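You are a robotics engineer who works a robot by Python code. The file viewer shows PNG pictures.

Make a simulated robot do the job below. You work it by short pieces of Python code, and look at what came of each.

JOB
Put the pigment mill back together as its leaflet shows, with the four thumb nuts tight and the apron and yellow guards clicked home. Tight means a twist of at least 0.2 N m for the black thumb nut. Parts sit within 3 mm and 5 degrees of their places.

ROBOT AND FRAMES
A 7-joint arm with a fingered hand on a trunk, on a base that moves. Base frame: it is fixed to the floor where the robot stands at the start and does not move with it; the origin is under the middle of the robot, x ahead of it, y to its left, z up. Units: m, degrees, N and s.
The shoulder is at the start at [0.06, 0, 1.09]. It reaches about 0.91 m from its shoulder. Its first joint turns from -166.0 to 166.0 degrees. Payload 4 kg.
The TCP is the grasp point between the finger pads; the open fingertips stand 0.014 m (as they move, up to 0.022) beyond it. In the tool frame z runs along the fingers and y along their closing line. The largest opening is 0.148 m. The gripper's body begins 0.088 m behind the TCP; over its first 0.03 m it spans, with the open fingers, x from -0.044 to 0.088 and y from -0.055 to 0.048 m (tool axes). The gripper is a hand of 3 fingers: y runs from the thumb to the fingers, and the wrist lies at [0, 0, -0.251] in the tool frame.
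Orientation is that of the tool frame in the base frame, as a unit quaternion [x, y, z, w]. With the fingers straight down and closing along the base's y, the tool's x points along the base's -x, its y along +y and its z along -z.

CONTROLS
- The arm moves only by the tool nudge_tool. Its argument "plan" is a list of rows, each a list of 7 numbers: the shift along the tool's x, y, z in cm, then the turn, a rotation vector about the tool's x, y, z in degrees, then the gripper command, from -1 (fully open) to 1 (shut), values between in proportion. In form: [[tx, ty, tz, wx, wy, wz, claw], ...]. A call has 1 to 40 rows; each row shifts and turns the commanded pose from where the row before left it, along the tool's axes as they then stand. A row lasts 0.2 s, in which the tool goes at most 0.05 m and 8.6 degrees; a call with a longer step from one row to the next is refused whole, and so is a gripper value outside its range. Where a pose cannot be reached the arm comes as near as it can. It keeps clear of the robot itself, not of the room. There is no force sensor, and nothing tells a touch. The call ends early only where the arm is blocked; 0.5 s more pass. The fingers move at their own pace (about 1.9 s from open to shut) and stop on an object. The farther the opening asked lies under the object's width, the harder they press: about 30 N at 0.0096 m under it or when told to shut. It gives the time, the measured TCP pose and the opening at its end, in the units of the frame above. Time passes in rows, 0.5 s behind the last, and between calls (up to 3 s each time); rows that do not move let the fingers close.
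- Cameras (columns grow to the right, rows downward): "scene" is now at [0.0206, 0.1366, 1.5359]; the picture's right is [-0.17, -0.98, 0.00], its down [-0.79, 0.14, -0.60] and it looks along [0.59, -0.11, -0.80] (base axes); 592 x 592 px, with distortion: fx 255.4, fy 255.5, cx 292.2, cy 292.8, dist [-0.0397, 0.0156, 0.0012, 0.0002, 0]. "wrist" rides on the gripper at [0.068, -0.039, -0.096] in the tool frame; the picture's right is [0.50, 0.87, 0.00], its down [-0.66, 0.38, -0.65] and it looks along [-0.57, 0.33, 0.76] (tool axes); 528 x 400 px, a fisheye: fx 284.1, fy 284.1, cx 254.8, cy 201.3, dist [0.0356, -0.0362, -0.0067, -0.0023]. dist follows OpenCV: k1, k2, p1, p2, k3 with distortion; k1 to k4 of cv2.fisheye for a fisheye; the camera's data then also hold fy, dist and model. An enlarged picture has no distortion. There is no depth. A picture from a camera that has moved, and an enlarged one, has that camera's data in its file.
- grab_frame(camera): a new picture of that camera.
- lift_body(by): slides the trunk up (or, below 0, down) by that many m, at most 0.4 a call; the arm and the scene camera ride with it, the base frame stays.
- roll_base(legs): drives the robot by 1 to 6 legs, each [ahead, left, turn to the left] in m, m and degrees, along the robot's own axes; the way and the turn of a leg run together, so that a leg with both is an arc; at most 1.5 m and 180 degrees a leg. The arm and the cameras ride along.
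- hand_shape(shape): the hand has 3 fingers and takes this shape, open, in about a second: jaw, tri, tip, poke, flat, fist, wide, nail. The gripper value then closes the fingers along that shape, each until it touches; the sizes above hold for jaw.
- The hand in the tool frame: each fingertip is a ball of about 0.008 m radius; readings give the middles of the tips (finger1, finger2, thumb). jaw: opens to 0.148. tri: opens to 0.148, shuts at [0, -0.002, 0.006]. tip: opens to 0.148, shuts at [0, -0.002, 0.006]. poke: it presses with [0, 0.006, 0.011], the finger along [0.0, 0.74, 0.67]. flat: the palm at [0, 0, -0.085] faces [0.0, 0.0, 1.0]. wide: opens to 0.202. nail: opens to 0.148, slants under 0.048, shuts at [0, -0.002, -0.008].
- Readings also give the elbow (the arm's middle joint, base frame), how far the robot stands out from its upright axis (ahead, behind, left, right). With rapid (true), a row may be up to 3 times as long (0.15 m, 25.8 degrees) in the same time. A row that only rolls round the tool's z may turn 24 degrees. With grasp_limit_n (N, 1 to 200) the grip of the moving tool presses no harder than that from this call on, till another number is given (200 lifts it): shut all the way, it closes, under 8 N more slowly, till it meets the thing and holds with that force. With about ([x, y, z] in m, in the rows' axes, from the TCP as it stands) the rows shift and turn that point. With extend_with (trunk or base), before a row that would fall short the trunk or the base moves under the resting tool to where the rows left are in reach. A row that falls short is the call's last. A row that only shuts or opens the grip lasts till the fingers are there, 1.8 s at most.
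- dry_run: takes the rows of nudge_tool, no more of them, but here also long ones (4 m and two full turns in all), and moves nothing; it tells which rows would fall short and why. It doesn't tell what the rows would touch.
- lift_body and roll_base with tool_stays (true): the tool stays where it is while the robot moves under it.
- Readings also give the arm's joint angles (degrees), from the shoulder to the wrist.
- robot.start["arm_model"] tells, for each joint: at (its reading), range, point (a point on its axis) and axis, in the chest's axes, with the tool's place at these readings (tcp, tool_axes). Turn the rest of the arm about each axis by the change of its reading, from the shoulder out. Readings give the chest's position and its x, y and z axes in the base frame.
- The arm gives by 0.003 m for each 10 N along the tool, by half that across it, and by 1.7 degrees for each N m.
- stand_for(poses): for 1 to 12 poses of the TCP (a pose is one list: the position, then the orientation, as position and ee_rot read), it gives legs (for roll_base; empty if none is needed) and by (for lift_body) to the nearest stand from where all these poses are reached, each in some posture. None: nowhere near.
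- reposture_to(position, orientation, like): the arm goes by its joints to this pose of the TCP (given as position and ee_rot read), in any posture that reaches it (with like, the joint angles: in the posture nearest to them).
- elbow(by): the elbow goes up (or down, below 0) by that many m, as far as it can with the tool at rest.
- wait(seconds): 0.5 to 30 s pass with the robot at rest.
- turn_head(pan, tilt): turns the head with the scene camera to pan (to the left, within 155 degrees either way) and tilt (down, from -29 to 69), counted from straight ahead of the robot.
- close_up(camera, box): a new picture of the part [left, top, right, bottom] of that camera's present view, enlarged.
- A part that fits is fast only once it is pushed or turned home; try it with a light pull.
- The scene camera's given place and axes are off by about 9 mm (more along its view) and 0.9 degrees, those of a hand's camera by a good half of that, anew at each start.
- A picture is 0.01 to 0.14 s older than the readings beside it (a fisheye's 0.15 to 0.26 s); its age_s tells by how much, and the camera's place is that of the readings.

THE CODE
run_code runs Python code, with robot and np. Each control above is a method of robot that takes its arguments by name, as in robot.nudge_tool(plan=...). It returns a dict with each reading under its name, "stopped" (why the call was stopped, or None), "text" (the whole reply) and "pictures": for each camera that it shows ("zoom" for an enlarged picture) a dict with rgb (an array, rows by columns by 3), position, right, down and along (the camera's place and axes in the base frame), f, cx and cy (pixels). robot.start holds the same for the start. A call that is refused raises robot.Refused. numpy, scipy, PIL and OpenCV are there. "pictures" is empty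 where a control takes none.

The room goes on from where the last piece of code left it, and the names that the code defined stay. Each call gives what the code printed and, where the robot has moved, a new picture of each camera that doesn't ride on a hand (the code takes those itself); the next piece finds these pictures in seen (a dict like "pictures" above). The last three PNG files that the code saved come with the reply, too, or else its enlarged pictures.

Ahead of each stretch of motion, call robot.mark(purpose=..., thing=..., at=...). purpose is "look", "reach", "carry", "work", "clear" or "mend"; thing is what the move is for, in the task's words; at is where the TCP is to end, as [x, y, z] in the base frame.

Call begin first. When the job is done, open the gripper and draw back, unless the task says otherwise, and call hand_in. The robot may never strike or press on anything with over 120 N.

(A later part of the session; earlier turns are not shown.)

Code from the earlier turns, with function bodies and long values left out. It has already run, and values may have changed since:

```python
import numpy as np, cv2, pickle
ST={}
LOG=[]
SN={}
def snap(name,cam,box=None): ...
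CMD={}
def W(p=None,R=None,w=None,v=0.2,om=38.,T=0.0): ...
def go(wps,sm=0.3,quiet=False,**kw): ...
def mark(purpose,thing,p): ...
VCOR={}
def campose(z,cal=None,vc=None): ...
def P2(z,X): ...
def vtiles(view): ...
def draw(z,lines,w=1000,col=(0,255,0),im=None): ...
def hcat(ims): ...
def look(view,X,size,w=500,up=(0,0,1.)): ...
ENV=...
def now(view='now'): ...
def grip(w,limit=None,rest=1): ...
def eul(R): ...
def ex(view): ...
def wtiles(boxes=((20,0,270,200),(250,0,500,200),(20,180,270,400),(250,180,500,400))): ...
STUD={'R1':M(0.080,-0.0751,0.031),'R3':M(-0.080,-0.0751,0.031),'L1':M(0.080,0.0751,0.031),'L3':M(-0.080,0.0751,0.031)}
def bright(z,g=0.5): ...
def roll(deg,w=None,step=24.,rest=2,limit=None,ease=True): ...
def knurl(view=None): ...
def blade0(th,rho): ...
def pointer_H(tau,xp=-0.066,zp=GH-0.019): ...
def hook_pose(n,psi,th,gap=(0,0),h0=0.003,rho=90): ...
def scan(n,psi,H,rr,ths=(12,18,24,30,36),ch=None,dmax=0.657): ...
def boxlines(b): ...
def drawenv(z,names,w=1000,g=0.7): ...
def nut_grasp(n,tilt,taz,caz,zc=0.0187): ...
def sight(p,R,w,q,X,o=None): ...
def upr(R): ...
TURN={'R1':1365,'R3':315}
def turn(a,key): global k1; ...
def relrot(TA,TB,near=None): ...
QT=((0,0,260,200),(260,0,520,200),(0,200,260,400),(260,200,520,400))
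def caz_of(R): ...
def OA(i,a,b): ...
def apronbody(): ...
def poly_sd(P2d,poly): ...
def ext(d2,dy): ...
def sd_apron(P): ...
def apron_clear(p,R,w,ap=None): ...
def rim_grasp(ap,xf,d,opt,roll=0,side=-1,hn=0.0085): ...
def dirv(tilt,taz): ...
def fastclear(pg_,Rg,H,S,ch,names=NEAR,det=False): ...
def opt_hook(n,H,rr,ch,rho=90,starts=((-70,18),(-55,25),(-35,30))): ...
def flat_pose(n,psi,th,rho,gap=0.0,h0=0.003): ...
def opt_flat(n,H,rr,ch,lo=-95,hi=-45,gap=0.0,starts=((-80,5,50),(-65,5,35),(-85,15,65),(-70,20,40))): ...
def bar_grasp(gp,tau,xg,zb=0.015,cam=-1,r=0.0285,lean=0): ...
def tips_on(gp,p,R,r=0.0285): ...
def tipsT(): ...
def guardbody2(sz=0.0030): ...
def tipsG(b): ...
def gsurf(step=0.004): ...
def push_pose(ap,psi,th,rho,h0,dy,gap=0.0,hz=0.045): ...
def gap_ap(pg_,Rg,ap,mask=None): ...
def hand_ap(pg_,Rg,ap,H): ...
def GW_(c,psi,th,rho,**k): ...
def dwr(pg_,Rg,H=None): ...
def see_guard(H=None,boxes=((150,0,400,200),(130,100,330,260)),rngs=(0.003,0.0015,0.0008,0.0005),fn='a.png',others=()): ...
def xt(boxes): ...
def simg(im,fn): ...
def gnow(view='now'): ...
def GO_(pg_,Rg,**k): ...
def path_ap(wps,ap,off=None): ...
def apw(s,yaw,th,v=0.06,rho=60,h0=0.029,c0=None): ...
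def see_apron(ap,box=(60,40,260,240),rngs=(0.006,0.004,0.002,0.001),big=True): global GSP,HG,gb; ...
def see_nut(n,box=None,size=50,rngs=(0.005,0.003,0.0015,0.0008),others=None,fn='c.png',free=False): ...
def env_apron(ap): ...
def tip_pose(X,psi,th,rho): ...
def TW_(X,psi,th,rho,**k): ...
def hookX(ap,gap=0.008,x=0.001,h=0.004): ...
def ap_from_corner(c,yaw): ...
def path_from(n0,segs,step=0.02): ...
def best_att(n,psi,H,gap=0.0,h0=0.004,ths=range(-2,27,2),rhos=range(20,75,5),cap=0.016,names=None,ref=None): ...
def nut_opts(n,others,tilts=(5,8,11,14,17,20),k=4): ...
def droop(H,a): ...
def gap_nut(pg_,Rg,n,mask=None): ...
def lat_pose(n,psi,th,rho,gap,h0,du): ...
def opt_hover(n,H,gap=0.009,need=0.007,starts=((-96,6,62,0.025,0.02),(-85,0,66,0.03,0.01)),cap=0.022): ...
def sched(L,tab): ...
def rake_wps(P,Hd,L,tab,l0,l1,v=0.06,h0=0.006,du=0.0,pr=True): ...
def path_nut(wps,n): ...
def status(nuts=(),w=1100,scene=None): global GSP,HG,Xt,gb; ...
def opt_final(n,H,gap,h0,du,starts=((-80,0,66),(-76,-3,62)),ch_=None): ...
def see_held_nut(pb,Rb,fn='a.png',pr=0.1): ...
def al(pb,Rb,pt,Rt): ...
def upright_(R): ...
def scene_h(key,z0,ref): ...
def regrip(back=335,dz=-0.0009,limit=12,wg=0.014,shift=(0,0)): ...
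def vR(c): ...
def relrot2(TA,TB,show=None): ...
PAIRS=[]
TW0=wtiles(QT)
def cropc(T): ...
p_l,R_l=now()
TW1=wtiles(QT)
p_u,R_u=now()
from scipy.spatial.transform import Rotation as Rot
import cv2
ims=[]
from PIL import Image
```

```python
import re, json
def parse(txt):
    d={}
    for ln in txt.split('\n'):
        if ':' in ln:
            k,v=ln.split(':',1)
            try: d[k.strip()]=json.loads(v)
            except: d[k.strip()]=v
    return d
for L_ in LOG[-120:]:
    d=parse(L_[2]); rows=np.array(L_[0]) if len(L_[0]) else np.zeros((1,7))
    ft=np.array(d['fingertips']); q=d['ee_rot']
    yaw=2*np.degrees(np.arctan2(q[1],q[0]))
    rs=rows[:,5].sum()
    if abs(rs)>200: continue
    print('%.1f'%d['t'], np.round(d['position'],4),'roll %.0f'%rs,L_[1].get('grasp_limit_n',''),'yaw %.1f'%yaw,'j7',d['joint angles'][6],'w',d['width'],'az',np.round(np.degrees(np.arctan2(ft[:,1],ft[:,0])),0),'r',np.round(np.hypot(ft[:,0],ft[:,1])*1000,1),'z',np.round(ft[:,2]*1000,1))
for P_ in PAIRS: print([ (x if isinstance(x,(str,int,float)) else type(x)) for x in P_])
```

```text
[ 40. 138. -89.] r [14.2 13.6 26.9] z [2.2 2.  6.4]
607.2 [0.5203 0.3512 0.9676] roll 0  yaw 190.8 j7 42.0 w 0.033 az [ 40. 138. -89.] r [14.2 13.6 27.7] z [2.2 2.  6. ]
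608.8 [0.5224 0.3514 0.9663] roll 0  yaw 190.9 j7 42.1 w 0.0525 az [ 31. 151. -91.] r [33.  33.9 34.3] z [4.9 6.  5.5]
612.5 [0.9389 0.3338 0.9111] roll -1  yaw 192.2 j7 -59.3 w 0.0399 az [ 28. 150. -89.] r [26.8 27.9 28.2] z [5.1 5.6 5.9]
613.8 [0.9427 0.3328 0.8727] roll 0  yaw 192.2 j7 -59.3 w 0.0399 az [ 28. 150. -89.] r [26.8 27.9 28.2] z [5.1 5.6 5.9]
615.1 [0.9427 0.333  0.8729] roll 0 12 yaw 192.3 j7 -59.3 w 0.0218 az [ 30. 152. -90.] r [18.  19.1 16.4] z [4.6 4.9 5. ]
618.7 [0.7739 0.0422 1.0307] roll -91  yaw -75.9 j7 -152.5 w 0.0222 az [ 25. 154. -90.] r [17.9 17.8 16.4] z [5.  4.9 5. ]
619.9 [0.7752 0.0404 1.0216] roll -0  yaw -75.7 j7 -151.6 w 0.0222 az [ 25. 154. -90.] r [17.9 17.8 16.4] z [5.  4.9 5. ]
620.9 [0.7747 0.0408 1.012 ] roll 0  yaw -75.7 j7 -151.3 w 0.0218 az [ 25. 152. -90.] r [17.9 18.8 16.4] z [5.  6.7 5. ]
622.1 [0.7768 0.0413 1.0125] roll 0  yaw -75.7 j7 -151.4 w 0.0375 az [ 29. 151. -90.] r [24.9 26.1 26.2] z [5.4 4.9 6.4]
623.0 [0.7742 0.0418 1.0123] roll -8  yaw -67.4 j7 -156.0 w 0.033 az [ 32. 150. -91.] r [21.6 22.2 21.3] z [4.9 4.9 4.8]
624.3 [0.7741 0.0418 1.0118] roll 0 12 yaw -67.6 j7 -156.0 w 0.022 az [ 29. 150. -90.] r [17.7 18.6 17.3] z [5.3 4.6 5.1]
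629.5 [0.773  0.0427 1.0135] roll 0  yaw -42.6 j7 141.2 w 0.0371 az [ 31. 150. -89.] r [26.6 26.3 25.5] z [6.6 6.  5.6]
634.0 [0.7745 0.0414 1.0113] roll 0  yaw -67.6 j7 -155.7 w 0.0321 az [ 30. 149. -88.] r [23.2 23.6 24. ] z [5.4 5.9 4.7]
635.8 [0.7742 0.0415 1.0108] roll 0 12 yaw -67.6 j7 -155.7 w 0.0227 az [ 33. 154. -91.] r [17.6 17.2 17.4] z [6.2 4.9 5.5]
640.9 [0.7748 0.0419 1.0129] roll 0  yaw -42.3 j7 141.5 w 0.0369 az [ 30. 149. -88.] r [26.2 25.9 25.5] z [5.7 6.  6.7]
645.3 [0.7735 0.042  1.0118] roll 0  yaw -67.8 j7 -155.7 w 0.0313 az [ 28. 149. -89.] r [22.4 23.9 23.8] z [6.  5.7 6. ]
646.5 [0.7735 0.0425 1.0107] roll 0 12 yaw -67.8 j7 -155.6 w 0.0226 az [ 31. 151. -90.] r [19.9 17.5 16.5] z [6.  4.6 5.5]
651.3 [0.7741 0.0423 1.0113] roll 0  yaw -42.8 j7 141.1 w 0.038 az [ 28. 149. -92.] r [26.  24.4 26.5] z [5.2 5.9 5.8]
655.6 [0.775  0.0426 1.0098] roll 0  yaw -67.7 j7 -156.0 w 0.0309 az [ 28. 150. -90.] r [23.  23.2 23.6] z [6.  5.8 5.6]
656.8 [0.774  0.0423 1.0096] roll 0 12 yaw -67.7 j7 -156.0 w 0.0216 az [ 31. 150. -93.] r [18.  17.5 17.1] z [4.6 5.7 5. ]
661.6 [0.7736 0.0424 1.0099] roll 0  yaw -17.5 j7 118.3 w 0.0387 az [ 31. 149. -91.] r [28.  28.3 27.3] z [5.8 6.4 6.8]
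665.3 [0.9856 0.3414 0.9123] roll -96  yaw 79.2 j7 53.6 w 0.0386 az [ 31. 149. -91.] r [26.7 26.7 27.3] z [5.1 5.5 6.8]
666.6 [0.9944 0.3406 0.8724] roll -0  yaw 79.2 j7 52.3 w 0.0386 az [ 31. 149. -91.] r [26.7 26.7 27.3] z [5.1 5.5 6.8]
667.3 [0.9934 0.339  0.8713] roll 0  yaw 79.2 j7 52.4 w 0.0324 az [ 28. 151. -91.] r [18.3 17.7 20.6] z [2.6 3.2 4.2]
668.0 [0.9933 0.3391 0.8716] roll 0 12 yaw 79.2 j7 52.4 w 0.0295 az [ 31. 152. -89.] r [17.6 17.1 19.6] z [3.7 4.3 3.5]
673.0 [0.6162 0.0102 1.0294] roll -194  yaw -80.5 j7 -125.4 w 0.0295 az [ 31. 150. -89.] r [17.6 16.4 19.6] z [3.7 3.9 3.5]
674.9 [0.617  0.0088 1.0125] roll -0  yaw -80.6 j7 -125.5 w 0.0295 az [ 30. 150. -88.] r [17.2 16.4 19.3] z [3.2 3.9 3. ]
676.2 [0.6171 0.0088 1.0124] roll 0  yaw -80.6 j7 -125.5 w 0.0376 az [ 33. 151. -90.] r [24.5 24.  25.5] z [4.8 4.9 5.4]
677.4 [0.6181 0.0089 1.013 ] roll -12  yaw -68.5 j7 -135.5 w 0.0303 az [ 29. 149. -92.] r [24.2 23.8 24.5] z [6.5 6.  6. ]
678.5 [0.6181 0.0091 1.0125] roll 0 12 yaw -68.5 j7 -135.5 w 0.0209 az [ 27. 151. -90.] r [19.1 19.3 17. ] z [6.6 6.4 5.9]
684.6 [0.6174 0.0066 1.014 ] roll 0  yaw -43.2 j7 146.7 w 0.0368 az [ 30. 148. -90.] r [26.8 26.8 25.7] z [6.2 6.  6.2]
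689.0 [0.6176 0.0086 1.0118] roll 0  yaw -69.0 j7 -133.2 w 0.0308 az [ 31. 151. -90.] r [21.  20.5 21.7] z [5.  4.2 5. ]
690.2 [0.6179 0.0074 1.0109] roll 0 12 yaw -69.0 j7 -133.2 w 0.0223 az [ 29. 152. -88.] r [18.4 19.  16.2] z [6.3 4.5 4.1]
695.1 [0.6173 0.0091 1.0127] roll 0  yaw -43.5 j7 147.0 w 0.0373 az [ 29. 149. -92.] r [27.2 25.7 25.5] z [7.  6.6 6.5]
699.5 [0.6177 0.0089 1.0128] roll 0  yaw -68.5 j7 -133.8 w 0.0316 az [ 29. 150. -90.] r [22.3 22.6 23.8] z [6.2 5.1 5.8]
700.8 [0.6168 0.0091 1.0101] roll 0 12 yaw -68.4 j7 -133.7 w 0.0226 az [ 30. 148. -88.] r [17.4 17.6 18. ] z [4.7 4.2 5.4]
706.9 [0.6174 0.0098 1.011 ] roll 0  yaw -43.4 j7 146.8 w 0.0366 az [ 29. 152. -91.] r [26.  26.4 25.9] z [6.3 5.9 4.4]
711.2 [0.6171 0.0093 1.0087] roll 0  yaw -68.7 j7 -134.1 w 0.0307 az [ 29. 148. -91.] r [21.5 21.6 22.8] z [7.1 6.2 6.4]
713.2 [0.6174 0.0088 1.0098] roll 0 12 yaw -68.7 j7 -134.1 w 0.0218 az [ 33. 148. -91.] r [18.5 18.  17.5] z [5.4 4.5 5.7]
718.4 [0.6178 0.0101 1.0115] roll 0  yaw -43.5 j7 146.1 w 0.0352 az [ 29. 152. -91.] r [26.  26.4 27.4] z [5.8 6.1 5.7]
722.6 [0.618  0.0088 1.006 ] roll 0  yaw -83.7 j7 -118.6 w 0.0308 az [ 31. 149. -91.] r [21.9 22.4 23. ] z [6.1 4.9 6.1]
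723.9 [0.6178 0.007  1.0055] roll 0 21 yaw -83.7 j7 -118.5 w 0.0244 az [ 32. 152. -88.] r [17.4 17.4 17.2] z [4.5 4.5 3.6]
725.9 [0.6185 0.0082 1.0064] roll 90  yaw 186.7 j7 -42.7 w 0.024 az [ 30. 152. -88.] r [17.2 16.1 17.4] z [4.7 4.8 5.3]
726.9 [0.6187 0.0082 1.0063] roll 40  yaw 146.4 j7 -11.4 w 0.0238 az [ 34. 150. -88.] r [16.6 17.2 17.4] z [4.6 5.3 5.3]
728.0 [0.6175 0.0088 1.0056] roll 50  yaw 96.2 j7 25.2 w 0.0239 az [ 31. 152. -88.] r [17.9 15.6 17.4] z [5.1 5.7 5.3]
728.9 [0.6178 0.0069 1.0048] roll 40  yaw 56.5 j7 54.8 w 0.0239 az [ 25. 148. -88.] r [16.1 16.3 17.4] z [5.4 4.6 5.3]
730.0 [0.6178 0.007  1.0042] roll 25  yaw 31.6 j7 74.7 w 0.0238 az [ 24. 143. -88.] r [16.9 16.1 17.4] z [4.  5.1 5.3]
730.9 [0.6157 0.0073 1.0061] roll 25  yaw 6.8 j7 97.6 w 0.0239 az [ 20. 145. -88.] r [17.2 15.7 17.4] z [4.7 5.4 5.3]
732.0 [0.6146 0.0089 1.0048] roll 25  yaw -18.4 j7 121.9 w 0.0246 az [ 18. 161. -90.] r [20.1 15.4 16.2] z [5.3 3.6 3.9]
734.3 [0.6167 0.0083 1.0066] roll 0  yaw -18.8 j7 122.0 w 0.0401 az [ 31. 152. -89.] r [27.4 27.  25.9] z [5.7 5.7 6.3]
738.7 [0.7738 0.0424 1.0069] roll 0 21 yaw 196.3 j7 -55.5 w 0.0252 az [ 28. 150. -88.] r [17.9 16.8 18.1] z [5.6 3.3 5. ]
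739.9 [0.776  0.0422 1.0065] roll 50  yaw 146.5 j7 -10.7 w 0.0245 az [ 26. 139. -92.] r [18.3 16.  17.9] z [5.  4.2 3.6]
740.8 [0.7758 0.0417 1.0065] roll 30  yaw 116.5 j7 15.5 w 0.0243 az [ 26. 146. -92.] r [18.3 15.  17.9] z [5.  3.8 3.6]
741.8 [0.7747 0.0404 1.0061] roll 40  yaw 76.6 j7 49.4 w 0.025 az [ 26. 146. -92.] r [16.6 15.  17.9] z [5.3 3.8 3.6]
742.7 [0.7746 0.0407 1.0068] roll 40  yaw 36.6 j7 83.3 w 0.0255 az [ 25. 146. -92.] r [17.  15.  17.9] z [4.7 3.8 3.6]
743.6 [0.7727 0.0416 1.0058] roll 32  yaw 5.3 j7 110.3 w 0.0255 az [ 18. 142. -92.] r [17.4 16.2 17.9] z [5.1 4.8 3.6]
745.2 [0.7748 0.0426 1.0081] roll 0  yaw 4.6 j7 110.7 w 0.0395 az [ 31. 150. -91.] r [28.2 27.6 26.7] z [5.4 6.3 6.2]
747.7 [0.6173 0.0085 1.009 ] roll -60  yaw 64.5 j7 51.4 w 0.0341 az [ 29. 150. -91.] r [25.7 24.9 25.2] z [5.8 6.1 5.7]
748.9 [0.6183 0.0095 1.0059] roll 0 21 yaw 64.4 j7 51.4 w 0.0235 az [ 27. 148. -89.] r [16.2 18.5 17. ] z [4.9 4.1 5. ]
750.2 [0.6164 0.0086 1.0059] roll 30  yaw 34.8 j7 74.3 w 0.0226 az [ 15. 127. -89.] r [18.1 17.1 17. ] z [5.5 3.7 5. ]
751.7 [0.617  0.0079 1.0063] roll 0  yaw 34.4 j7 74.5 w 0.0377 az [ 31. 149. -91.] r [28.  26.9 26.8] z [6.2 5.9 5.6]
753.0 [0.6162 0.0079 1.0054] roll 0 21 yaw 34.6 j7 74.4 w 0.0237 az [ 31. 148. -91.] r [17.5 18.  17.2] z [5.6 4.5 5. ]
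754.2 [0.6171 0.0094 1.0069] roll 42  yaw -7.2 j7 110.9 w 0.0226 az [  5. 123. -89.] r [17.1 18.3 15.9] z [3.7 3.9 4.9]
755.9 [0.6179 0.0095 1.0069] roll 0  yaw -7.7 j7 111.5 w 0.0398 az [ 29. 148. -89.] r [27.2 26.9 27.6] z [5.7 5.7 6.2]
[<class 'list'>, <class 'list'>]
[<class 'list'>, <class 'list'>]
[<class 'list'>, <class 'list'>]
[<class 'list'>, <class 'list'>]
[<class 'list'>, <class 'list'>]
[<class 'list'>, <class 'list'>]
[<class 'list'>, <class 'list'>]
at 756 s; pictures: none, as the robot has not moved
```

```python
for i,L_ in enumerate(LOG):
    d=parse(L_[2])
    if not ('t' in d and 400<d['t']<560): continue
    rows=np.array(L_[0]) if len(L_[0]) else np.zeros((1,7))
    ft=np.array(d['fingertips']); q=d['ee_rot']
    yaw=2*np.degrees(np.arctan2(q[1],q[0]))
    rs=rows[:,5].sum()
    if d['position'][2]<0.99 or d['position'][2]>1.03: continue
    if d['width']>0.03 and abs(rs)>1: continue
    print('%.1f'%d['t'], np.round(d['position'],4),'roll %.0f'%rs,'n',len(rows),L_[1].get('grasp_limit_n',''),'wc %.3f'%((1-rows[-1,6])*0.074),'yaw %.1f'%yaw,'w',d['width'],'az',np.round(np.degrees(np.arctan2(ft[:,1],ft[:,0])),0),'r',np.round(np.hypot(ft[:,0],ft[:,1])*1000,1),'z',np.round(ft[:,2]*1000,1))
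for P_ in PAIRS:
    print(P_[0][0]['st']['t'],P_[1][0]['st']['t'], P_[0][0]['st']['position'])
    try: relrot2(P_[0],P_[1])
    except Exception as e: print(e)
```

```text
.4 17.3 16. ] z [5.2 5.1 5. ]
406.7 [ 0.8066 -0.1067  1.0095] roll 0 n 1  wc 0.037 yaw 263.5 w 0.038 az [ 27. 149. -89.] r [26.8 26.7 25.9] z [5.7 4.4 5.6]
411.1 [ 0.806  -0.105   1.0096] roll 0 n 1  wc 0.032 yaw 233.5 w 0.0307 az [ 28. 150. -89.] r [19.3 18.8 18.2] z [3.6 3.5 2.9]
412.4 [ 0.8059 -0.1051  1.0095] roll 0 n 3 16 wc 0.012 yaw 233.5 w 0.0262 az [ 31. 149. -91.] r [17.7 18.  17.1] z [4.4 4.5 3.8]
414.5 [ 0.8063 -0.1052  1.0094] roll 110 n 8  wc 0.012 yaw 123.5 w 0.0261 az [ 31. 149. -91.] r [17.7 18.  17.1] z [4.4 4.5 3.8]
416.2 [ 0.8064 -0.1043  1.01  ] roll 0 n 1  wc 0.037 yaw 123.4 w 0.0363 az [ 32. 148. -92.] r [26.2 26.4 26. ] z [6.6 6.2 6.4]
420.0 [ 0.8067 -0.1061  1.0097] roll 0 n 1  wc 0.032 yaw 268.4 w 0.0299 az [ 25. 149. -90.] r [19.4 19.2 18.7] z [4.2 4.6 3.9]
421.8 [ 0.8072 -0.1059  1.009 ] roll 0 n 2 12 wc 0.014 yaw 268.4 w 0.0237 az [ 28. 148. -87.] r [18.1 19.1 15.6] z [4.8 5.1 5.1]
425.5 [ 0.8053 -0.106   1.0107] roll -330 n 17  wc 0.014 yaw 238.6 w 0.0217 az [ 26. 150. -87.] r [17.8 19.1 15.6] z [4.3 4.7 5.1]
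426.7 [ 0.8063 -0.1046  1.0109] roll 0 n 1  wc 0.038 yaw 238.4 w 0.0389 az [ 32. 151. -91.] r [27.9 25.7 26.9] z [5.5 5.  6.6]
443.9 [ 0.6509 -0.1448  1.0272] roll 0 n 8  wc 0.014 yaw 194.3 w 0.0182 az [ 30. 153. -90.] r [13.2 14.1 12.6] z [5.  4.3 4.8]
447.7 [ 0.6481 -0.14    1.0134] roll 0 n 1  wc 0.032 yaw 209.3 w 0.0332 az [ 31. 152. -89.] r [21.7 23.  23.5] z [4.9 5.5 4.9]
449.1 [ 0.648  -0.1404  1.013 ] roll 0 n 2 12 wc 0.014 yaw 209.3 w 0.0215 az [ 30. 151. -92.] r [17.6 18.1 16.3] z [4.9 4.8 5.7]
450.4 [ 0.6489 -0.1396  1.0139] roll 7 n 1  wc 0.014 yaw 202.6 w 0.0218 az [ 30. 151. -92.] r [17.6 18.1 16.3] z [4.9 4.8 5.7]
453.8 [ 0.6501 -0.1407  1.0118] roll 308 n 16  wc 0.014 yaw 254.4 w 0.0223 az [ 30. 151. -90.] r [17.6 18.1 16.7] z [4.9 4.8 4.8]
455.1 [ 0.6502 -0.1406  1.0122] roll 0 n 1  wc 0.037 yaw 254.5 w 0.0376 az [ 30. 152. -90.] r [25.2 27.  26. ] z [5.2 5.8 6.5]
459.7 [ 0.6493 -0.1403  1.0112] roll 0 n 1  wc 0.032 yaw 226.2 w 0.0319 az [ 30. 150. -90.] r [24.1 24.4 23.7] z [5.8 5.6 6.2]
461.5 [ 0.6492 -0.1401  1.0108] roll 0 n 2 12 wc 0.014 yaw 226.2 w 0.0212 az [ 29. 151. -91.] r [17.9 18.3 18.2] z [6.3 6.7 5.5]
464.9 [ 0.6498 -0.1383  1.0105] roll 332 n 17  wc 0.014 yaw 254.2 w 0.0215 az [ 29. 153. -89.] r [18.2 19.  17.4] z [4.6 4.6 4.3]
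466.3 [ 0.6498 -0.1385  1.0122] roll 0 n 1  wc 0.037 yaw 254.5 w 0.0358 az [ 30. 150. -90.] r [26.2 26.4 26.7] z [5.6 6.  5.8]
470.3 [ 0.6491 -0.1385  1.0128] roll 0 n 1  wc 0.032 yaw 226.1 w 0.0334 az [ 28. 150. -88.] r [21.  19.3 21.9] z [4.7 4.2 4.3]
471.5 [ 0.6491 -0.1386  1.0123] roll 0 n 2 12 wc 0.014 yaw 226.1 w 0.0212 az [ 30. 150. -90.] r [17.2 18.  16.9] z [4.9 4.9 4.9]
475.2 [ 0.6478 -0.1389  1.0113] roll 332 n 17  wc 0.014 yaw 254.1 w 0.0211 az [ 30. 148. -91.] r [17.2 18.1 16.6] z [4.9 5.2 6.1]
476.6 [ 0.6486 -0.1398  1.0107] roll 0 n 1  wc 0.037 yaw 254.3 w 0.0375 az [ 31. 151. -88.] r [25.4 26.4 26.3] z [5.7 5.9 5.5]
481.4 [ 0.6487 -0.14    1.0103] roll 0 n 1  wc 0.032 yaw 226.4 w 0.0311 az [ 29. 150. -91.] r [25.4 24.3 23.1] z [6.4 6.2 6.4]
482.7 [ 0.6488 -0.1399  1.0111] roll 0 n 2 12 wc 0.014 yaw 226.3 w 0.0222 az [ 26. 151. -90.] r [17.  19.1 18. ] z [5.3 5.3 4.6]
486.3 [ 0.6487 -0.14    1.0098] roll 332 n 17  wc 0.014 yaw 254.3 w 0.0228 az [ 26. 151. -89.] r [17.  19.1 17. ] z [5.3 5.3 4.8]
487.8 [ 0.6494 -0.1395  1.011 ] roll 0 n 1  wc 0.037 yaw 254.3 w 0.0371 az [ 28. 148. -90.] r [26.6 24.9 25.6] z [6.3 5.2 6.3]
492.3 [ 0.6493 -0.1391  1.0114] roll 0 n 1  wc 0.032 yaw 224.3 w 0.0325 az [ 29. 151. -90.] r [24.8 24.1 24.1] z [6.1 6.7 5.9]
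493.5 [ 0.6497 -0.139   1.0108] roll 0 n 2 16 wc 0.012 yaw 224.3 w 0.0201 az [ 28. 150. -87.] r [17.8 17.8 16.7] z [5.6 6.  5.1]
495.7 [ 0.6485 -0.1382  1.01  ] roll 150 n 10  wc 0.012 yaw 74.1 w 0.0204 az [ 28. 151. -87.] r [17.2 17.7 16.7] z [6.1 4.6 5.1]
496.9 [ 0.6486 -0.138   1.0101] roll 70 n 6  wc 0.012 yaw 4.1 w 0.0195 az [ 23. 148. -93.] r [17.3 17.2 17.3] z [5.4 5.5 5.9]
498.6 [ 0.6498 -0.1398  1.009 ] roll 50 n 5  wc 0.012 yaw -45.5 w 0.0194 az [ 16. 143. -93.] r [15.4 17.8 17.3] z [4.5 5.  5.9]
499.9 [ 0.6494 -0.1397  1.0097] roll 30 n 4  wc 0.012 yaw -75.0 w 0.0195 az [ 20. 146. -89.] r [16.8 18.  16.3] z [5.2 5.8 5.5]
501.4 [ 0.6484 -0.1398  1.0114] roll 0 n 3  wc 0.037 yaw -75.4 w 0.0367 az [ 29. 150. -89.] r [26.8 27.3 27.2] z [6.2 6.4 5.9]
503.5 [ 0.6487 -0.1395  1.0109] roll 0 n 1  wc 0.032 yaw 14.3 w 0.0329 az [ 29. 147. -91.] r [21.8 21.2 22. ] z [4.9 4.4 4.7]
504.9 [ 0.6488 -0.1392  1.0092] roll 0 n 4 26 wc 0.008 yaw 14.3 w 0.0244 az [ 34. 148. -89.] r [17.6 15.7 17.3] z [4.3 4.4 3.8]
506.8 [ 0.6472 -0.1386  1.0082] roll 50 n 7  wc 0.008 yaw -34.8 w 0.0249 az [ 13. 121. -90.] r [18.2 16.  17.8] z [4.6 3.1 3.6]
508.3 [ 0.65   -0.1384  1.0094] roll 0 n 3  wc 0.039 yaw -35.6 w 0.0394 az [ 28. 149. -90.] r [26.2 27.4 26.6] z [5.5 5.9 6.2]
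513.2 [ 0.8071 -0.1051  1.0098] roll -230 n 21  wc 0.032 yaw 194.3 w 0.0299 az [ 29. 151. -88.] r [24.2 24.9 24.8] z [7.5 5.  6.1]
514.7 [ 0.8067 -0.1053  1.0086] roll 0 n 3 24 wc 0.008 yaw 194.3 w 0.0247 az [ 35. 149. -91.] r [18.4 15.3 16.8] z [5.7 4.2 4.2]
516.7 [ 0.8062 -0.107   1.009 ] roll 110 n 8  wc 0.008 yaw 84.6 w 0.0246 az [ 22. 139. -91.] r [18.3 15.5 16.8] z [5.1 4.  4.2]
518.6 [ 0.805  -0.1053  1.0094] roll 50 n 7  wc 0.008 yaw 34.8 w 0.025 az [ 18. 170. -91.] r [18.5 16.2 16.8] z [5.3 3.6 4.2]
520.3 [ 0.8065 -0.1054  1.0102] roll 0 n 3  wc 0.039 yaw 34.4 w 0.0393 az [ 30. 150. -91.] r [28.2 27.9 27.4] z [6.3 5.9 6.3]
521.6 [ 0.8065 -0.1053  1.0102] roll 0 n 1  wc 0.032 yaw 34.4 w 0.0309 az [ 30. 149. -90.] r [25.8 25.9 24.5] z [7.4 6.8 6.7]
522.9 [ 0.8057 -0.1046  1.0087] roll 0 n 4 26 wc 0.008 yaw 34.4 w 0.026 az [ 32. 148. -90.] r [16.4 17.4 17.9] z [3.6 4.4 4.3]
524.6 [ 0.8056 -0.1042  1.0084] roll 36 n 6  wc 0.008 yaw -1.1 w 0.0254 az [  6. 129. -89.] r [16.8 18.2 16.1] z [3.2 3.4 4. ]
526.1 [ 0.8048 -0.109   1.0094] roll 18 n 5  wc 0.008 yaw -19.5 w 0.0254 az [105. 146. -91.] r [14.7 15.7 21. ] z [-4.6  3.8  5.6]
527.7 [ 0.8054 -0.1054  1.0103] roll 0 n 2  wc 0.039 yaw -19.7 w 0.0397 az [ 29. 151. -90.] r [27.6 26.3 26.9] z [5.6 5.2 5.4]
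529.0 [ 0.8059 -0.1051  1.0077] roll 0 n 2  wc 0.032 yaw -19.7 w 0.0306 az [ 30. 150. -91.] r [23.9 24.9 24.5] z [6.2 5.3 6.3]
530.6 [ 0.8061 -0.1033  1.0085] roll 0 n 4 21 wc 0.010 yaw -19.7 w 0.0176 az [ 33. 152. -89.] r [16.5 18.2 16.7] z [6.4 5.9 5.7]
531.7 [ 0.8058 -0.1031  1.0083] roll 16 n 3  wc 0.010 yaw -35.3 w 0.0176 az [ 17. 141. -90.] r [16.2 17.5 15.5] z [5.7 6.1 6. ]
532.5 [ 0.8065 -0.1031  1.0081] roll 12 n 3  wc 0.010 yaw -47.0 w 0.0172 az [ 15. 136. -88.] r [16.9 18.5 15.1] z [6.3 5.9 5.4]
533.6 [ 0.8066 -0.1033  1.008 ] roll 10 n 3  wc 0.010 yaw -56.6 w 0.017 az [  8. 129. -88.] r [17.4 18.8 16.5] z [4.1 5.1 5.7]
535.1 [ 0.8056 -0.1034  1.0088] roll 0 n 3  wc 0.039 yaw -57.5 w 0.0401 az [ 31. 149. -90.] r [28.5 26.8 27.7] z [5.5 6.5 6.5]
499.9 501.4 [0.6494, -0.1397, 1.0097]
n 435 shift mm [0.25 0.41 0.66] deg [-0.03   0.008 -0.369] sd [0.006 0.007 0.003] med res 0.16 => twist N m 0.217
506.8 508.3 [0.6472, -0.1386, 1.0082]
n 251 shift mm [ 4.17 -1.59  1.25] deg [-0.157 -0.141 -0.871] sd [0.009 0.018 0.007] med res 0.43 => twist N m 0.512
518.6 520.3 [0.805, -0.1053, 1.0094]
n 533 shift mm [3.14 0.88 1.  ] deg [-0.035 -0.191 -0.437] sd [0.008 0.007 0.003] med res 0.13 => twist N m 0.257
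533.6 535.1 [0.8066, -0.1033, 1.008]
n 530 shift mm [1.12 2.37 0.94] deg [-0.011  0.047 -0.847] sd [0.006 0.012 0.004] med res 0.08 => twist N m 0.498
732.0 734.3 [0.6146, 0.0089, 1.0048]
n 388 shift mm [ 1.69 -1.2   2.07] deg [ 0.069 -0.24  -0.399] sd [0.006 0.014 0.005] med res 0.45 => twist N m 0.234
743.6 745.2 [0.7727, 0.0416, 1.0058]
n 538 shift mm [1.64 6.24 1.15] deg [ 0.027 -0.181 -1.614] sd [0.006 0.013 0.004] med res 0.17 => twist N m 0.949
750.2 751.7 [0.6164, 0.0086, 1.0059]
n 408 shift mm [1.3  0.02 0.46] deg [-0.031 -0.122 -0.243] sd [0.007 0.008 0.005] med res 0.22 => twist N m 0.143
at 756 s; pictures: none, as the robot has not moved
```

```python
mark('work','front left thumb nut',CMD['p']+[0,0,0.0015])
go([W(p=CMD['p']+np.array([0,0,0.0018]),w=0.032,T=0.2)],sm=0.0,quiet=True)
grip(0.008,26,rest=2)
ka=knurl()
roll(44,rest=1)
TW0=wtiles(QT)
print(ST['ee_rot'],ST['position'],ST['fingertips'],ST['joint angles'], eul(CMD['R']))
kb=knurl()
simg(hcat([draw(bright(ex(ka['name']) if isinstance(ka,dict) and 'name' in ka else ka),[],w=800),draw(bright(ex(kb['name']) if isinstance(kb,dict) and 'name' in kb else kb),[],w=800)]),'b.png') if False else None
print(type(ka))
```

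```text
err mm [ 1.4028  0.5767 -3.1066] deg [ 0.221  -0.0604 -0.1315]
t 757.9 width 0.0302 r [0.0175 0.0169 0.018 ] z [0.0028 0.0036 0.0029] None
err mm [ 0.7567  0.9122 -1.8066] deg [ 0.2735 -0.2082  0.6233]
exact-cmd mm [ 1.93  1.52 -1.12] deg [ 0.26 -0.1   0.71]
[0.903, -0.43, 0.0, -0.003] [0.6175, 0.0081, 1.0088] [[0.0167, 0.0011, 0.0015], [-0.0099, 0.0142, 0.0024], [0.0002, -0.0165, 0.0037]] [134.2, 13.8, 126.3, 135.5, -13.5, 53.4, 153.6] [180.     0.   -63.05]
<class 'dict'>
at 760 s; pictures: scene, 2013_zoom.png, 2014_zoom.png, 2016_zoom.png
```

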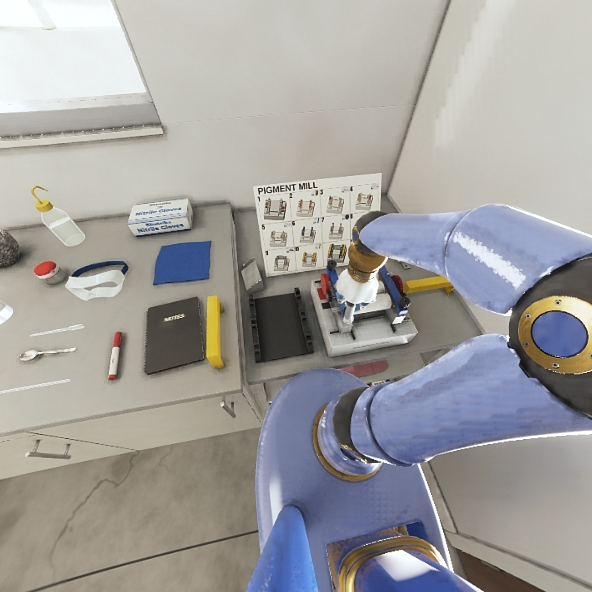

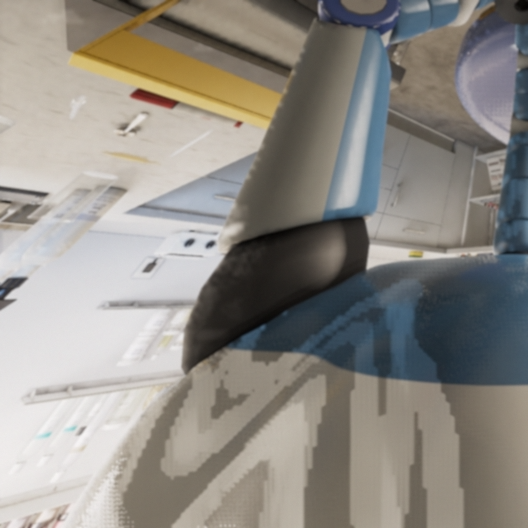

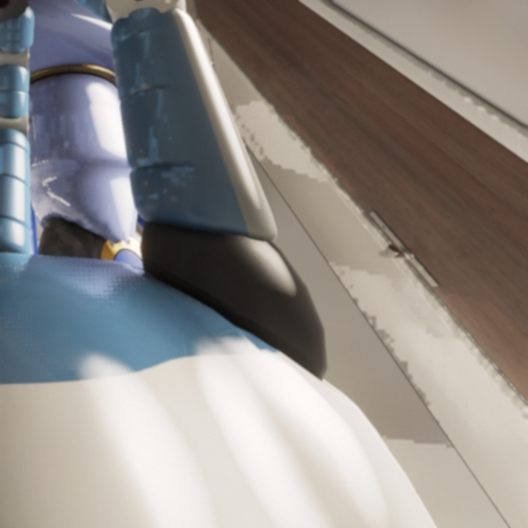

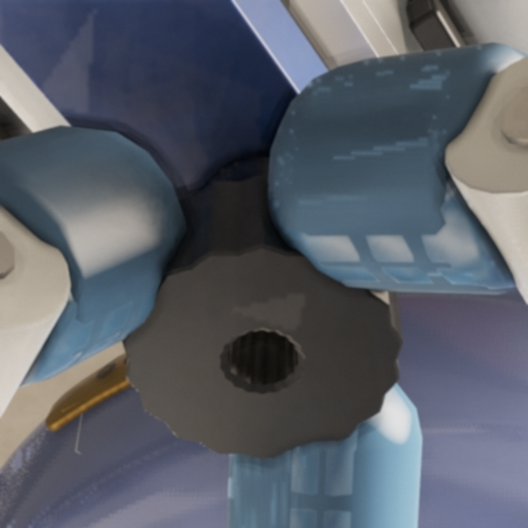

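```python
grip(0.039,rest=1)
TW1=wtiles(QT)
print(relrot2(TW0,TW1)); PAIRS.append((TW0,TW1)); TURN['L3']+=44
print(ST['ee_rot'],ST['position'],ST['joint angles'])
print(STUD, CMD['p']-STUD['L3'])
```

```text
t 761.8 width 0.0391 r [0.0267 0.0265 0.027 ] z [0.0058 0.006  0.006 ] None
exact-cmd mm [ 1.04  1.86 -0.58] deg [ 0.22 -0.12 -0.08]
n 405 shift mm [-0.78  0.44  1.43] deg [-0.08   0.035 -0.603] sd [0.007 0.012 0.004] med res 0.24 => twist N m 0.355
[-0.0008  0.0004  0.0014 -0.0014  0.0006 -0.0105]
[0.9, -0.435, 0.0, -0.002] [0.6172, 0.0087, 1.0082] [134.4, 14.0, 126.7, 135.4, -13.6, 53.8, 154.5]
{'R1': array([ 0.7688, -0.2635,  0.9878]), 'R3': array([ 0.6088, -0.2656,  0.9878]), 'L1': array([ 0.7668, -0.1133,  0.9878]), 'L3': array([ 0.6069, -0.1154,  0.9878])} [-0.0009 -0.0007  0.0228]
at 762 s; pictures: scene, 2021_zoom.png, 2022_zoom.png, 2023_zoom.png
```

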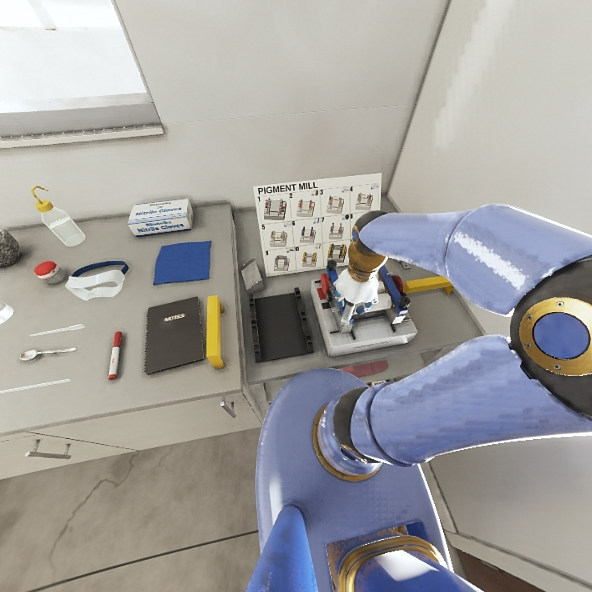

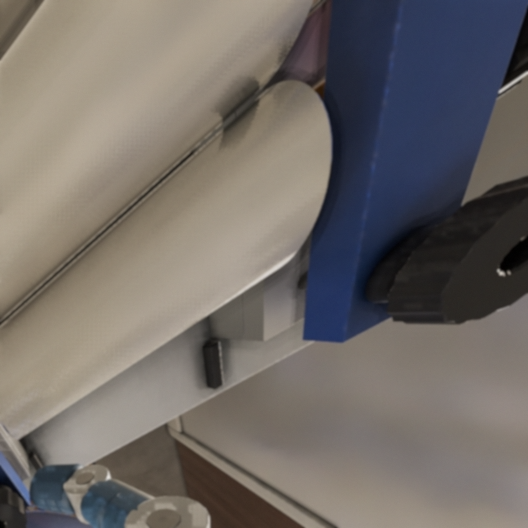

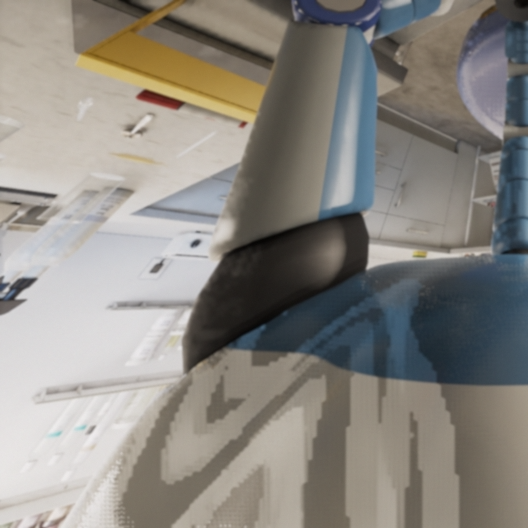

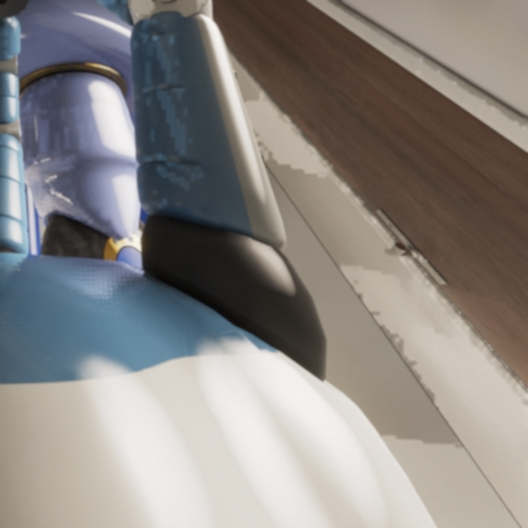

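```python
A_,B__=PAIRS[5]
ims=[]
for a,b in zip(A_,B__):
    A=a['rgb'];Bq=b['rgb']
    ims.append(np.dstack([A[...,1],Bq[...,1],Bq[...,1]]))
Image.fromarray(np.vstack([np.hstack(ims[:2]),np.hstack(ims[2:])])).save('a.png')
print([a['age_s'] for a in A_],[a['age_s'] for a in B__], A_[0]['st']['t'], B__[0]['st']['t'], A_[0]['st']['ee_rot'],B__[0]['st']['ee_rot'])
```

```text
[0.246, 0.246, 0.246, 0.246] [0.244, 0.244, 0.244, 0.244] 743.6 745.2 [0.999, 0.046, -0.002, 0.0] [0.999, 0.04, -0.001, 0.0]
at 762 s; pictures: a.png
```

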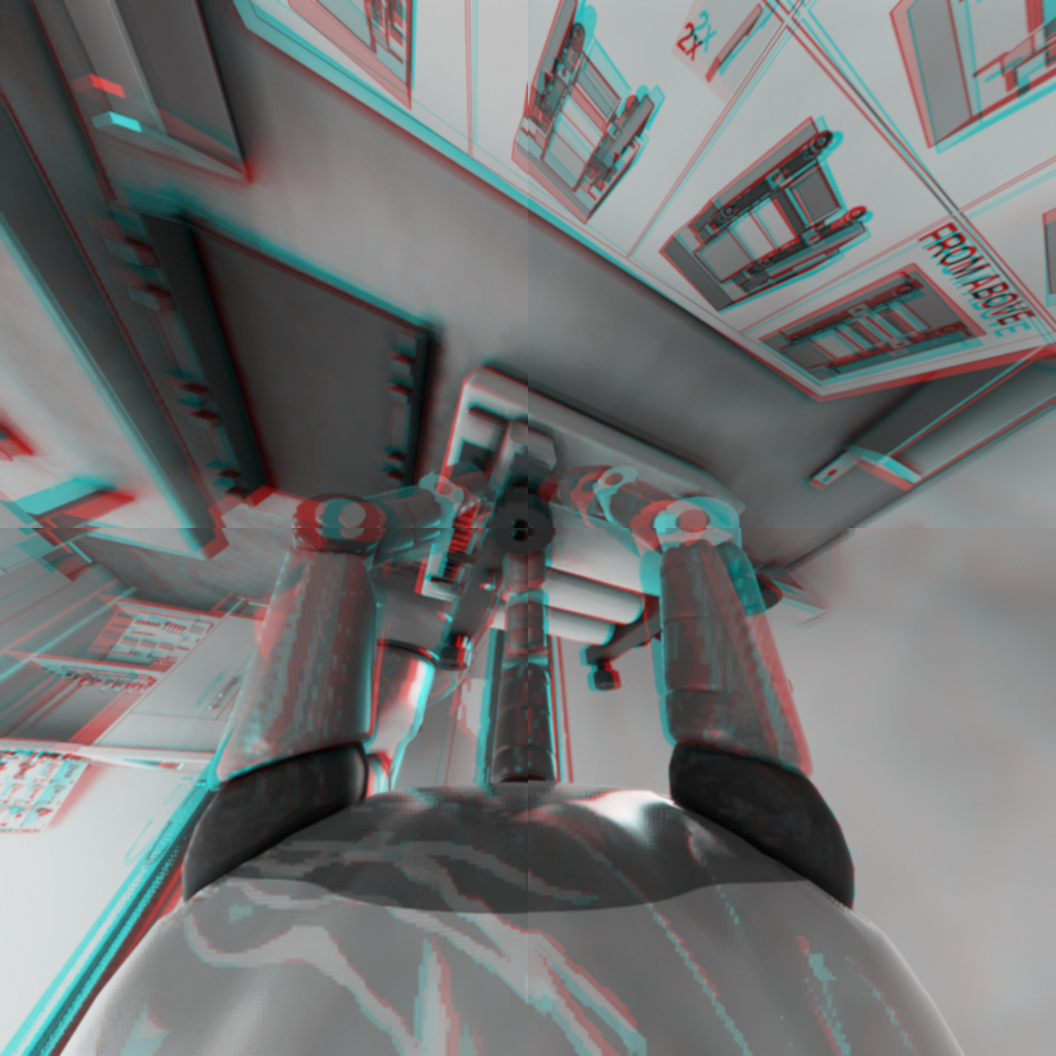

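```python
for n in ['zs_leaf','LK','LL','LN','LW','LS','LC','LG','LH','LA','TM','TMS','TGS','THW','TA','TAB','TAS','T42']:
    o=globals()[n]
    try:
        if isinstance(o,dict):
            print(n,'dict',list(o.keys())[:12])
        else:
            print(n,len(o),[ (x.get('name'),x.get('box'),x['rgb'].shape, x.get('st',{}).get('t')) if isinstance(x,dict) and 'rgb' in x else type(x) for x in o][:6])
    except Exception as e: print(n,'ERR',e)
print(len(SN), list(SN.keys())[-30:] if isinstance(SN,dict) else None)
```

```text
zs_leaf dict ['position', 'right', 'down', 'along', 'f', 'cx', 'cy', 'age_s', 'rgb']
LK 3 [<class 'dict'>, <class 'dict'>, <class 'dict'>]
LL dict ['s0', 's3']
LN dict ['s0', 's3', 'w1', 'w3']
LW dict ['s0', 'w0', 'w1']
LS dict [('R1', 's0'), ('R1', 's3'), ('R1', 'w1'), ('R1', 'w0'), ('L3', 's0'), ('L3', 's3'), ('L3', 'w1'), ('L3', 'w0')]
LC dict ['s0', 's3', 'w0', 'w3']
LG dict ['s0', 's4', 'w0', 'w1']
LH dict ['s0', 's4', 'w0', 'w1']
LA 6 [<class 'dict'>, <class 'dict'>, <class 'dict'>, <class 'dict'>, <class 'dict'>, <class 'dict'>]
TM 5 [('s150_1', [329, 304, 373, 348], (592, 592, 3), 431.4), ('s150_2', [370, 297, 414, 341], (592, 592, 3), 431.4), ('s150_3', [313, 256, 357, 300], (592, 592, 3), 431.4), ('s150_4', [358, 249, 402, 293], (592, 592, 3), 431.4), ('s150_5', [349, 301, 393, 345], (592, 592, 3), 431.4)]
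TMS 5 [('s199_1', [319, 299, 379, 359], (592, 592, 3), 545.9), ('s199_2', [360, 292, 420, 352], (592, 592, 3), 545.9), ('s199_3', [287, 254, 347, 314], (592, 592, 3), 545.9), ('s199_4', [353, 244, 413, 304], (592, 592, 3), 545.9), ('s199_5', [368, 218, 428, 278], (592, 592, 3), 545.9)]
TGS 4 [('w194_0', (20, 0, 270, 200), (528, 528, 3), 538.9), ('w194_1', (250, 0, 500, 200), (528, 528, 3), 538.9), ('w194_2', (20, 180, 270, 400), (528, 528, 3), 538.9), ('w194_3', (250, 180, 500, 400), (528, 528, 3), 538.9)]
THW 2 [('w200_0', (330, 90, 450, 210), (528, 528, 3), 545.9), ('w200_1', (330, 0, 450, 120), (528, 528, 3), 545.9)]
TA 1 [('x528740837', [185, 120, 235, 170], (528, 528, 3), 602.4)]
TAB 5 [<class 'tuple'>, <class 'tuple'>, <class 'tuple'>, <class 'tuple'>, <class 'tuple'>]
TAS dict ['position', 'right', 'down', 'along', 'f', 'cx', 'cy', 'age_s', 'rgb', 'cam', 'st', 'name']
T42 7 [('s42', None, (592, 592, 3), 141.5), ('s42_1', [236, 196, 306, 266], (592, 592, 3), 141.5), ('s42_2', [318, 259, 388, 329], (592, 592, 3), 141.5), ('s42_3', [366, 252, 436, 322], (592, 592, 3), 141.5), ('s42_4', [193, 234, 263, 304], (592, 592, 3), 141.5), ('s42_5', [263, 197, 333, 267], (592, 592, 3), 141.5)]
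1254 ['w256', 'w256_0', 'w257', 'w257_0', 'w258', 'w258_0', 'w259', 'w259_0', 'w259_1', 'w259_2', 'w259_3', 'w260', 'w260_0', 'w260_1', 'w260_2', 'w260_3', 'w261', 'w261_0', 'w262', 'w262_0', 'w262_1', 'w262_2', 'w262_3', 'w263', 'w263_0', 'w264', 'w264_0', 'w264_1', 'w264_2', 'w264_3']
at 762 s; pictures: none, as the robot has not moved
```

```python
zt_=SN['w264_0']; print(zt_.keys(), P2(zt_,np.array([0.7,-0.1,0.95])), P2(zt_,np.array([[0.7,-0.1,0.95],[0.7,-0.12,0.95]])))
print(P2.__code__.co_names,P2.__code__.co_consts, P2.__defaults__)
print(ENV['leaflet'])
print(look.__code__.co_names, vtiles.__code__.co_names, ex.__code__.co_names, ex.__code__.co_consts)
print(len(VCOR), list(VCOR.items())[-2:])
```

```text
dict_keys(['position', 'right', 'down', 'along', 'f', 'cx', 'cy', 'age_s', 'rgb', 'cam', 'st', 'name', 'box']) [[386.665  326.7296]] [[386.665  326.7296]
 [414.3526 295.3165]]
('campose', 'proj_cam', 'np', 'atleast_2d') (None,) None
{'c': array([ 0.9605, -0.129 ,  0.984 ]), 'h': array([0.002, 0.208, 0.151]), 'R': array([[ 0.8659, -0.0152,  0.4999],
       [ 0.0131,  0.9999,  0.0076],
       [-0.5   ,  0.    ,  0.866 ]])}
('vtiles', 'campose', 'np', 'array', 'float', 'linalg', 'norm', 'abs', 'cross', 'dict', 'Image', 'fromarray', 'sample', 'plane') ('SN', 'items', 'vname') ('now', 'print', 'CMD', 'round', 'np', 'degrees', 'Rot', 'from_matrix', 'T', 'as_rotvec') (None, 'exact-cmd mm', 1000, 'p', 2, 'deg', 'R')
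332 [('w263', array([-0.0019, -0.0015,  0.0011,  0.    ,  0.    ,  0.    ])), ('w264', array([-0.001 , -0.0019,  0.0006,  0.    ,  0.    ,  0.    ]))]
at 762 s; pictures: none, as the robot has not moved
```

```python
LB=ENV['leaflet']; Lc=LB['c']; Ly=-LB['R'][:,1]; Lz=LB['R'][:,2]; Ln=-LB['R'][:,0]
def rectify(z,c,ax,ay,hw,hh,res):
    xs=np.arange(-hw,hw,res); ys=np.arange(hh,-hh,-res)
    X=c+xs[None,:,None]*ax+ys[:,None,None]*ay
    px=P2(z,X.reshape(-1,3)).reshape(len(ys),len(xs),2).astype(np.float32)
    px[~np.isfinite(px)]=-10
    return cv2.remap(z['rgb'],px[...,0],px[...,1],cv2.INTER_CUBIC,borderValue=(0,0,0))
def best_views(X,ax,ay,n=6,hw=0.03,tmin=0,tmax=1e9):
    out=[]
    for k,z in SN.items():
        try:
            if not (tmin<=z['st']['t']<=tmax): continue
            cp=campose(z); pos=cp[0]
            Q=np.array([X,X+0.001*ax,X+0.001*ay,X+hw*(ax+ay),X+hw*(ax-ay),X-hw*(ax+ay),X-hw*(ax-ay)])
            px=P2(z,Q); H,Wd=z['rgb'].shape[:2]
            if not np.all(np.isfinite(px)): continue
            if (px[:,0]<0).any() or (px[:,0]>Wd).any() or (px[:,1]<0).any() or (px[:,1]>H).any(): continue
            al_=cp[1][:,2] if np.ndim(cp[1])==2 else cp[3]
            if (X-pos)@al_<0.02: continue
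            J=np.array([px[1]-px[0],px[2]-px[0]]); s=np.linalg.svd(J)[1][-1]
            out.append((s,k,z['st']['t']))
        except Exception as e:
            pass
    return sorted(out,reverse=True)[:n]
print([type(x) for x in campose(zt_)],[np.shape(x) for x in campose(zt_)])
im=rectify(SN['s42_5'] ,Lc,Ly,Lz,0.21,0.152,0.0004); Image.fromarray(im).save('a.png')
for dy,dz in [(-0.15,-0.11),(-0.05,-0.11),(0.05,-0.11),(0.15,-0.02)]:
    print(dy,dz,best_views(Lc+dy*Ly+dz*Lz,Ly,Lz))
```

```text
[<class 'numpy.ndarray'>, <class 'numpy.ndarray'>] [(3,), (3, 3)]
-0.15 -0.11 [(np.float64(3.0757862416615267), 's73_2', 223.5), (np.float64(2.517405056506682), 'lf1', 538.9), (np.float64(1.993859283202411), 's214_1', 591.8), (np.float64(1.993812399131566), 's212_1', 585.0), (np.float64(1.662775487101382), 'w0_7', 0.0), (np.float64(1.6441120652302628), 's4_1', 13.1)]
-0.05 -0.11 [(np.float64(2.7076054909724934), 's31_1', 110.8), (np.float64(2.4393311077435733), 'lf1', 538.9), (np.float64(2.1746266183732454), 's42_5', 141.5), (np.float64(2.097600804035799), 'w1_6', 5.5), (np.float64(1.9110016496366289), 'w148_3', 414.5), (np.float64(1.7566294334632275), 'w0_7', 0.0)]
0.05 -0.11 [(np.float64(3.7383364581438316), 's223_1', 619.9), (np.float64(3.7381760972993825), 's226_4', 656.8), (np.float64(3.738168832881328), 's226_1', 628.1), (np.float64(3.7378250256359187), 's222_1', 618.7), (np.float64(3.737160752615525), 's225_2', 624.3), (np.float64(3.737160752615525), 's225_1', 624.3)]
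0.15 -0.02 [(np.float64(2.3789272711287013), 'lf3', 538.9), (np.float64(1.7958073393332141), 'w2_12', 8.0), (np.float64(1.7663331645393372), 'w3_12', 8.5), (np.float64(1.661922647408927), 's4_3', 13.1), (np.float64(1.6536184974284434), 's4_6', 13.1), (np.float64(1.6488869103342318), 'w148_3', 414.5)]
at 762 s; pictures: a.png
```

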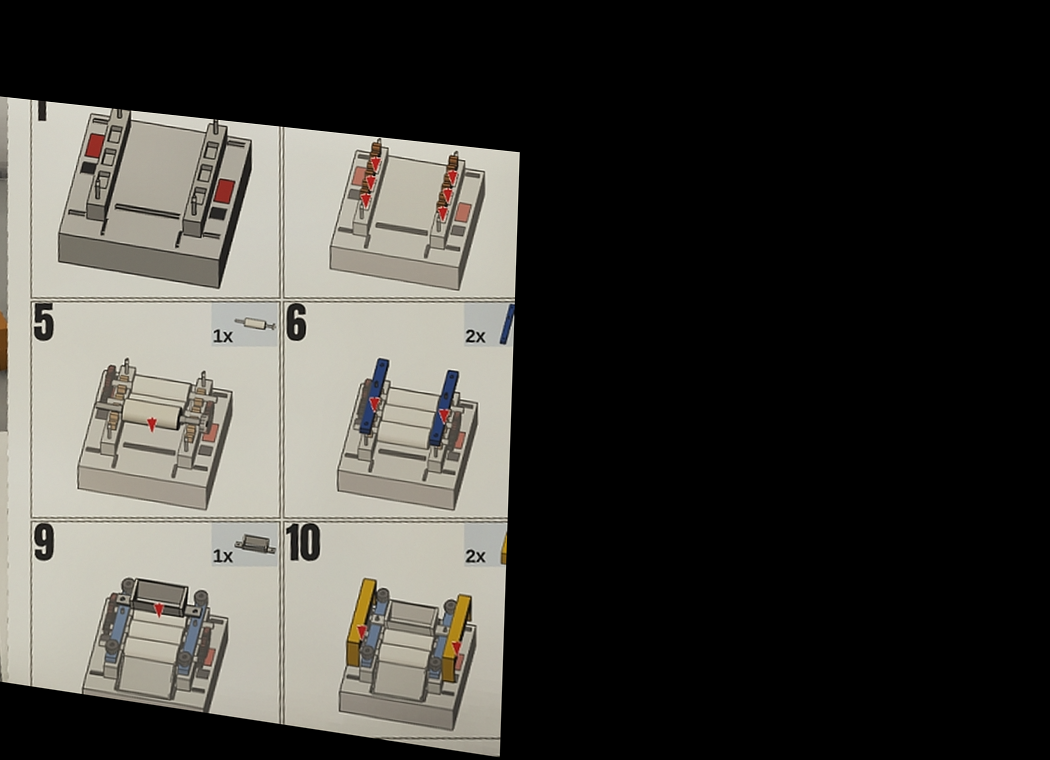

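```python
ims=[]
for (dy,dz),k in [((0.15,-0.012),'lf3'),((-0.148,-0.105),'lf1'),((-0.047,-0.105),'lf1'),((0.053,-0.105),'lf2' if 'lf2' in SN else 'lf1')]:
    ims.append(rectify(SN[k],Lc+dy*Ly+dz*Lz,Ly,Lz,0.054,0.054,0.00012))
Image.fromarray(np.vstack([np.hstack(ims[:2]),np.hstack(ims[2:])])).save('a.png')
print([k for k in SN if k.startswith('lf')])
print([x for x in best_views(Lc+0.053*Ly-0.105*Lz,Ly,Lz,n=60) if x[1][0]!='s'][:10])
```

```text
['lf1', 'lf2', 'lf3']
[(np.float64(2.336617574315749), 'lf2', 538.9), (np.float64(1.9220871184326331), 'w0_4', 0.0), (np.float64(1.795736975307001), 'w187_0', 526.1), (np.float64(1.6580931983657206), 'w148_3', 414.5), (np.float64(1.6476744293951708), 'w91', 267.3), (np.float64(1.6146145328800197), 'w249_1', 743.6), (np.float64(1.612393938466454), 'w250_1', 745.2), (np.float64(1.4551517142443546), 'w93', 271.6), (np.float64(1.4550628435634645), 'w94', 273.1), (np.float64(1.2980122069756885), 'w81_0', 240.2)]
at 762 s; pictures: a.png
```

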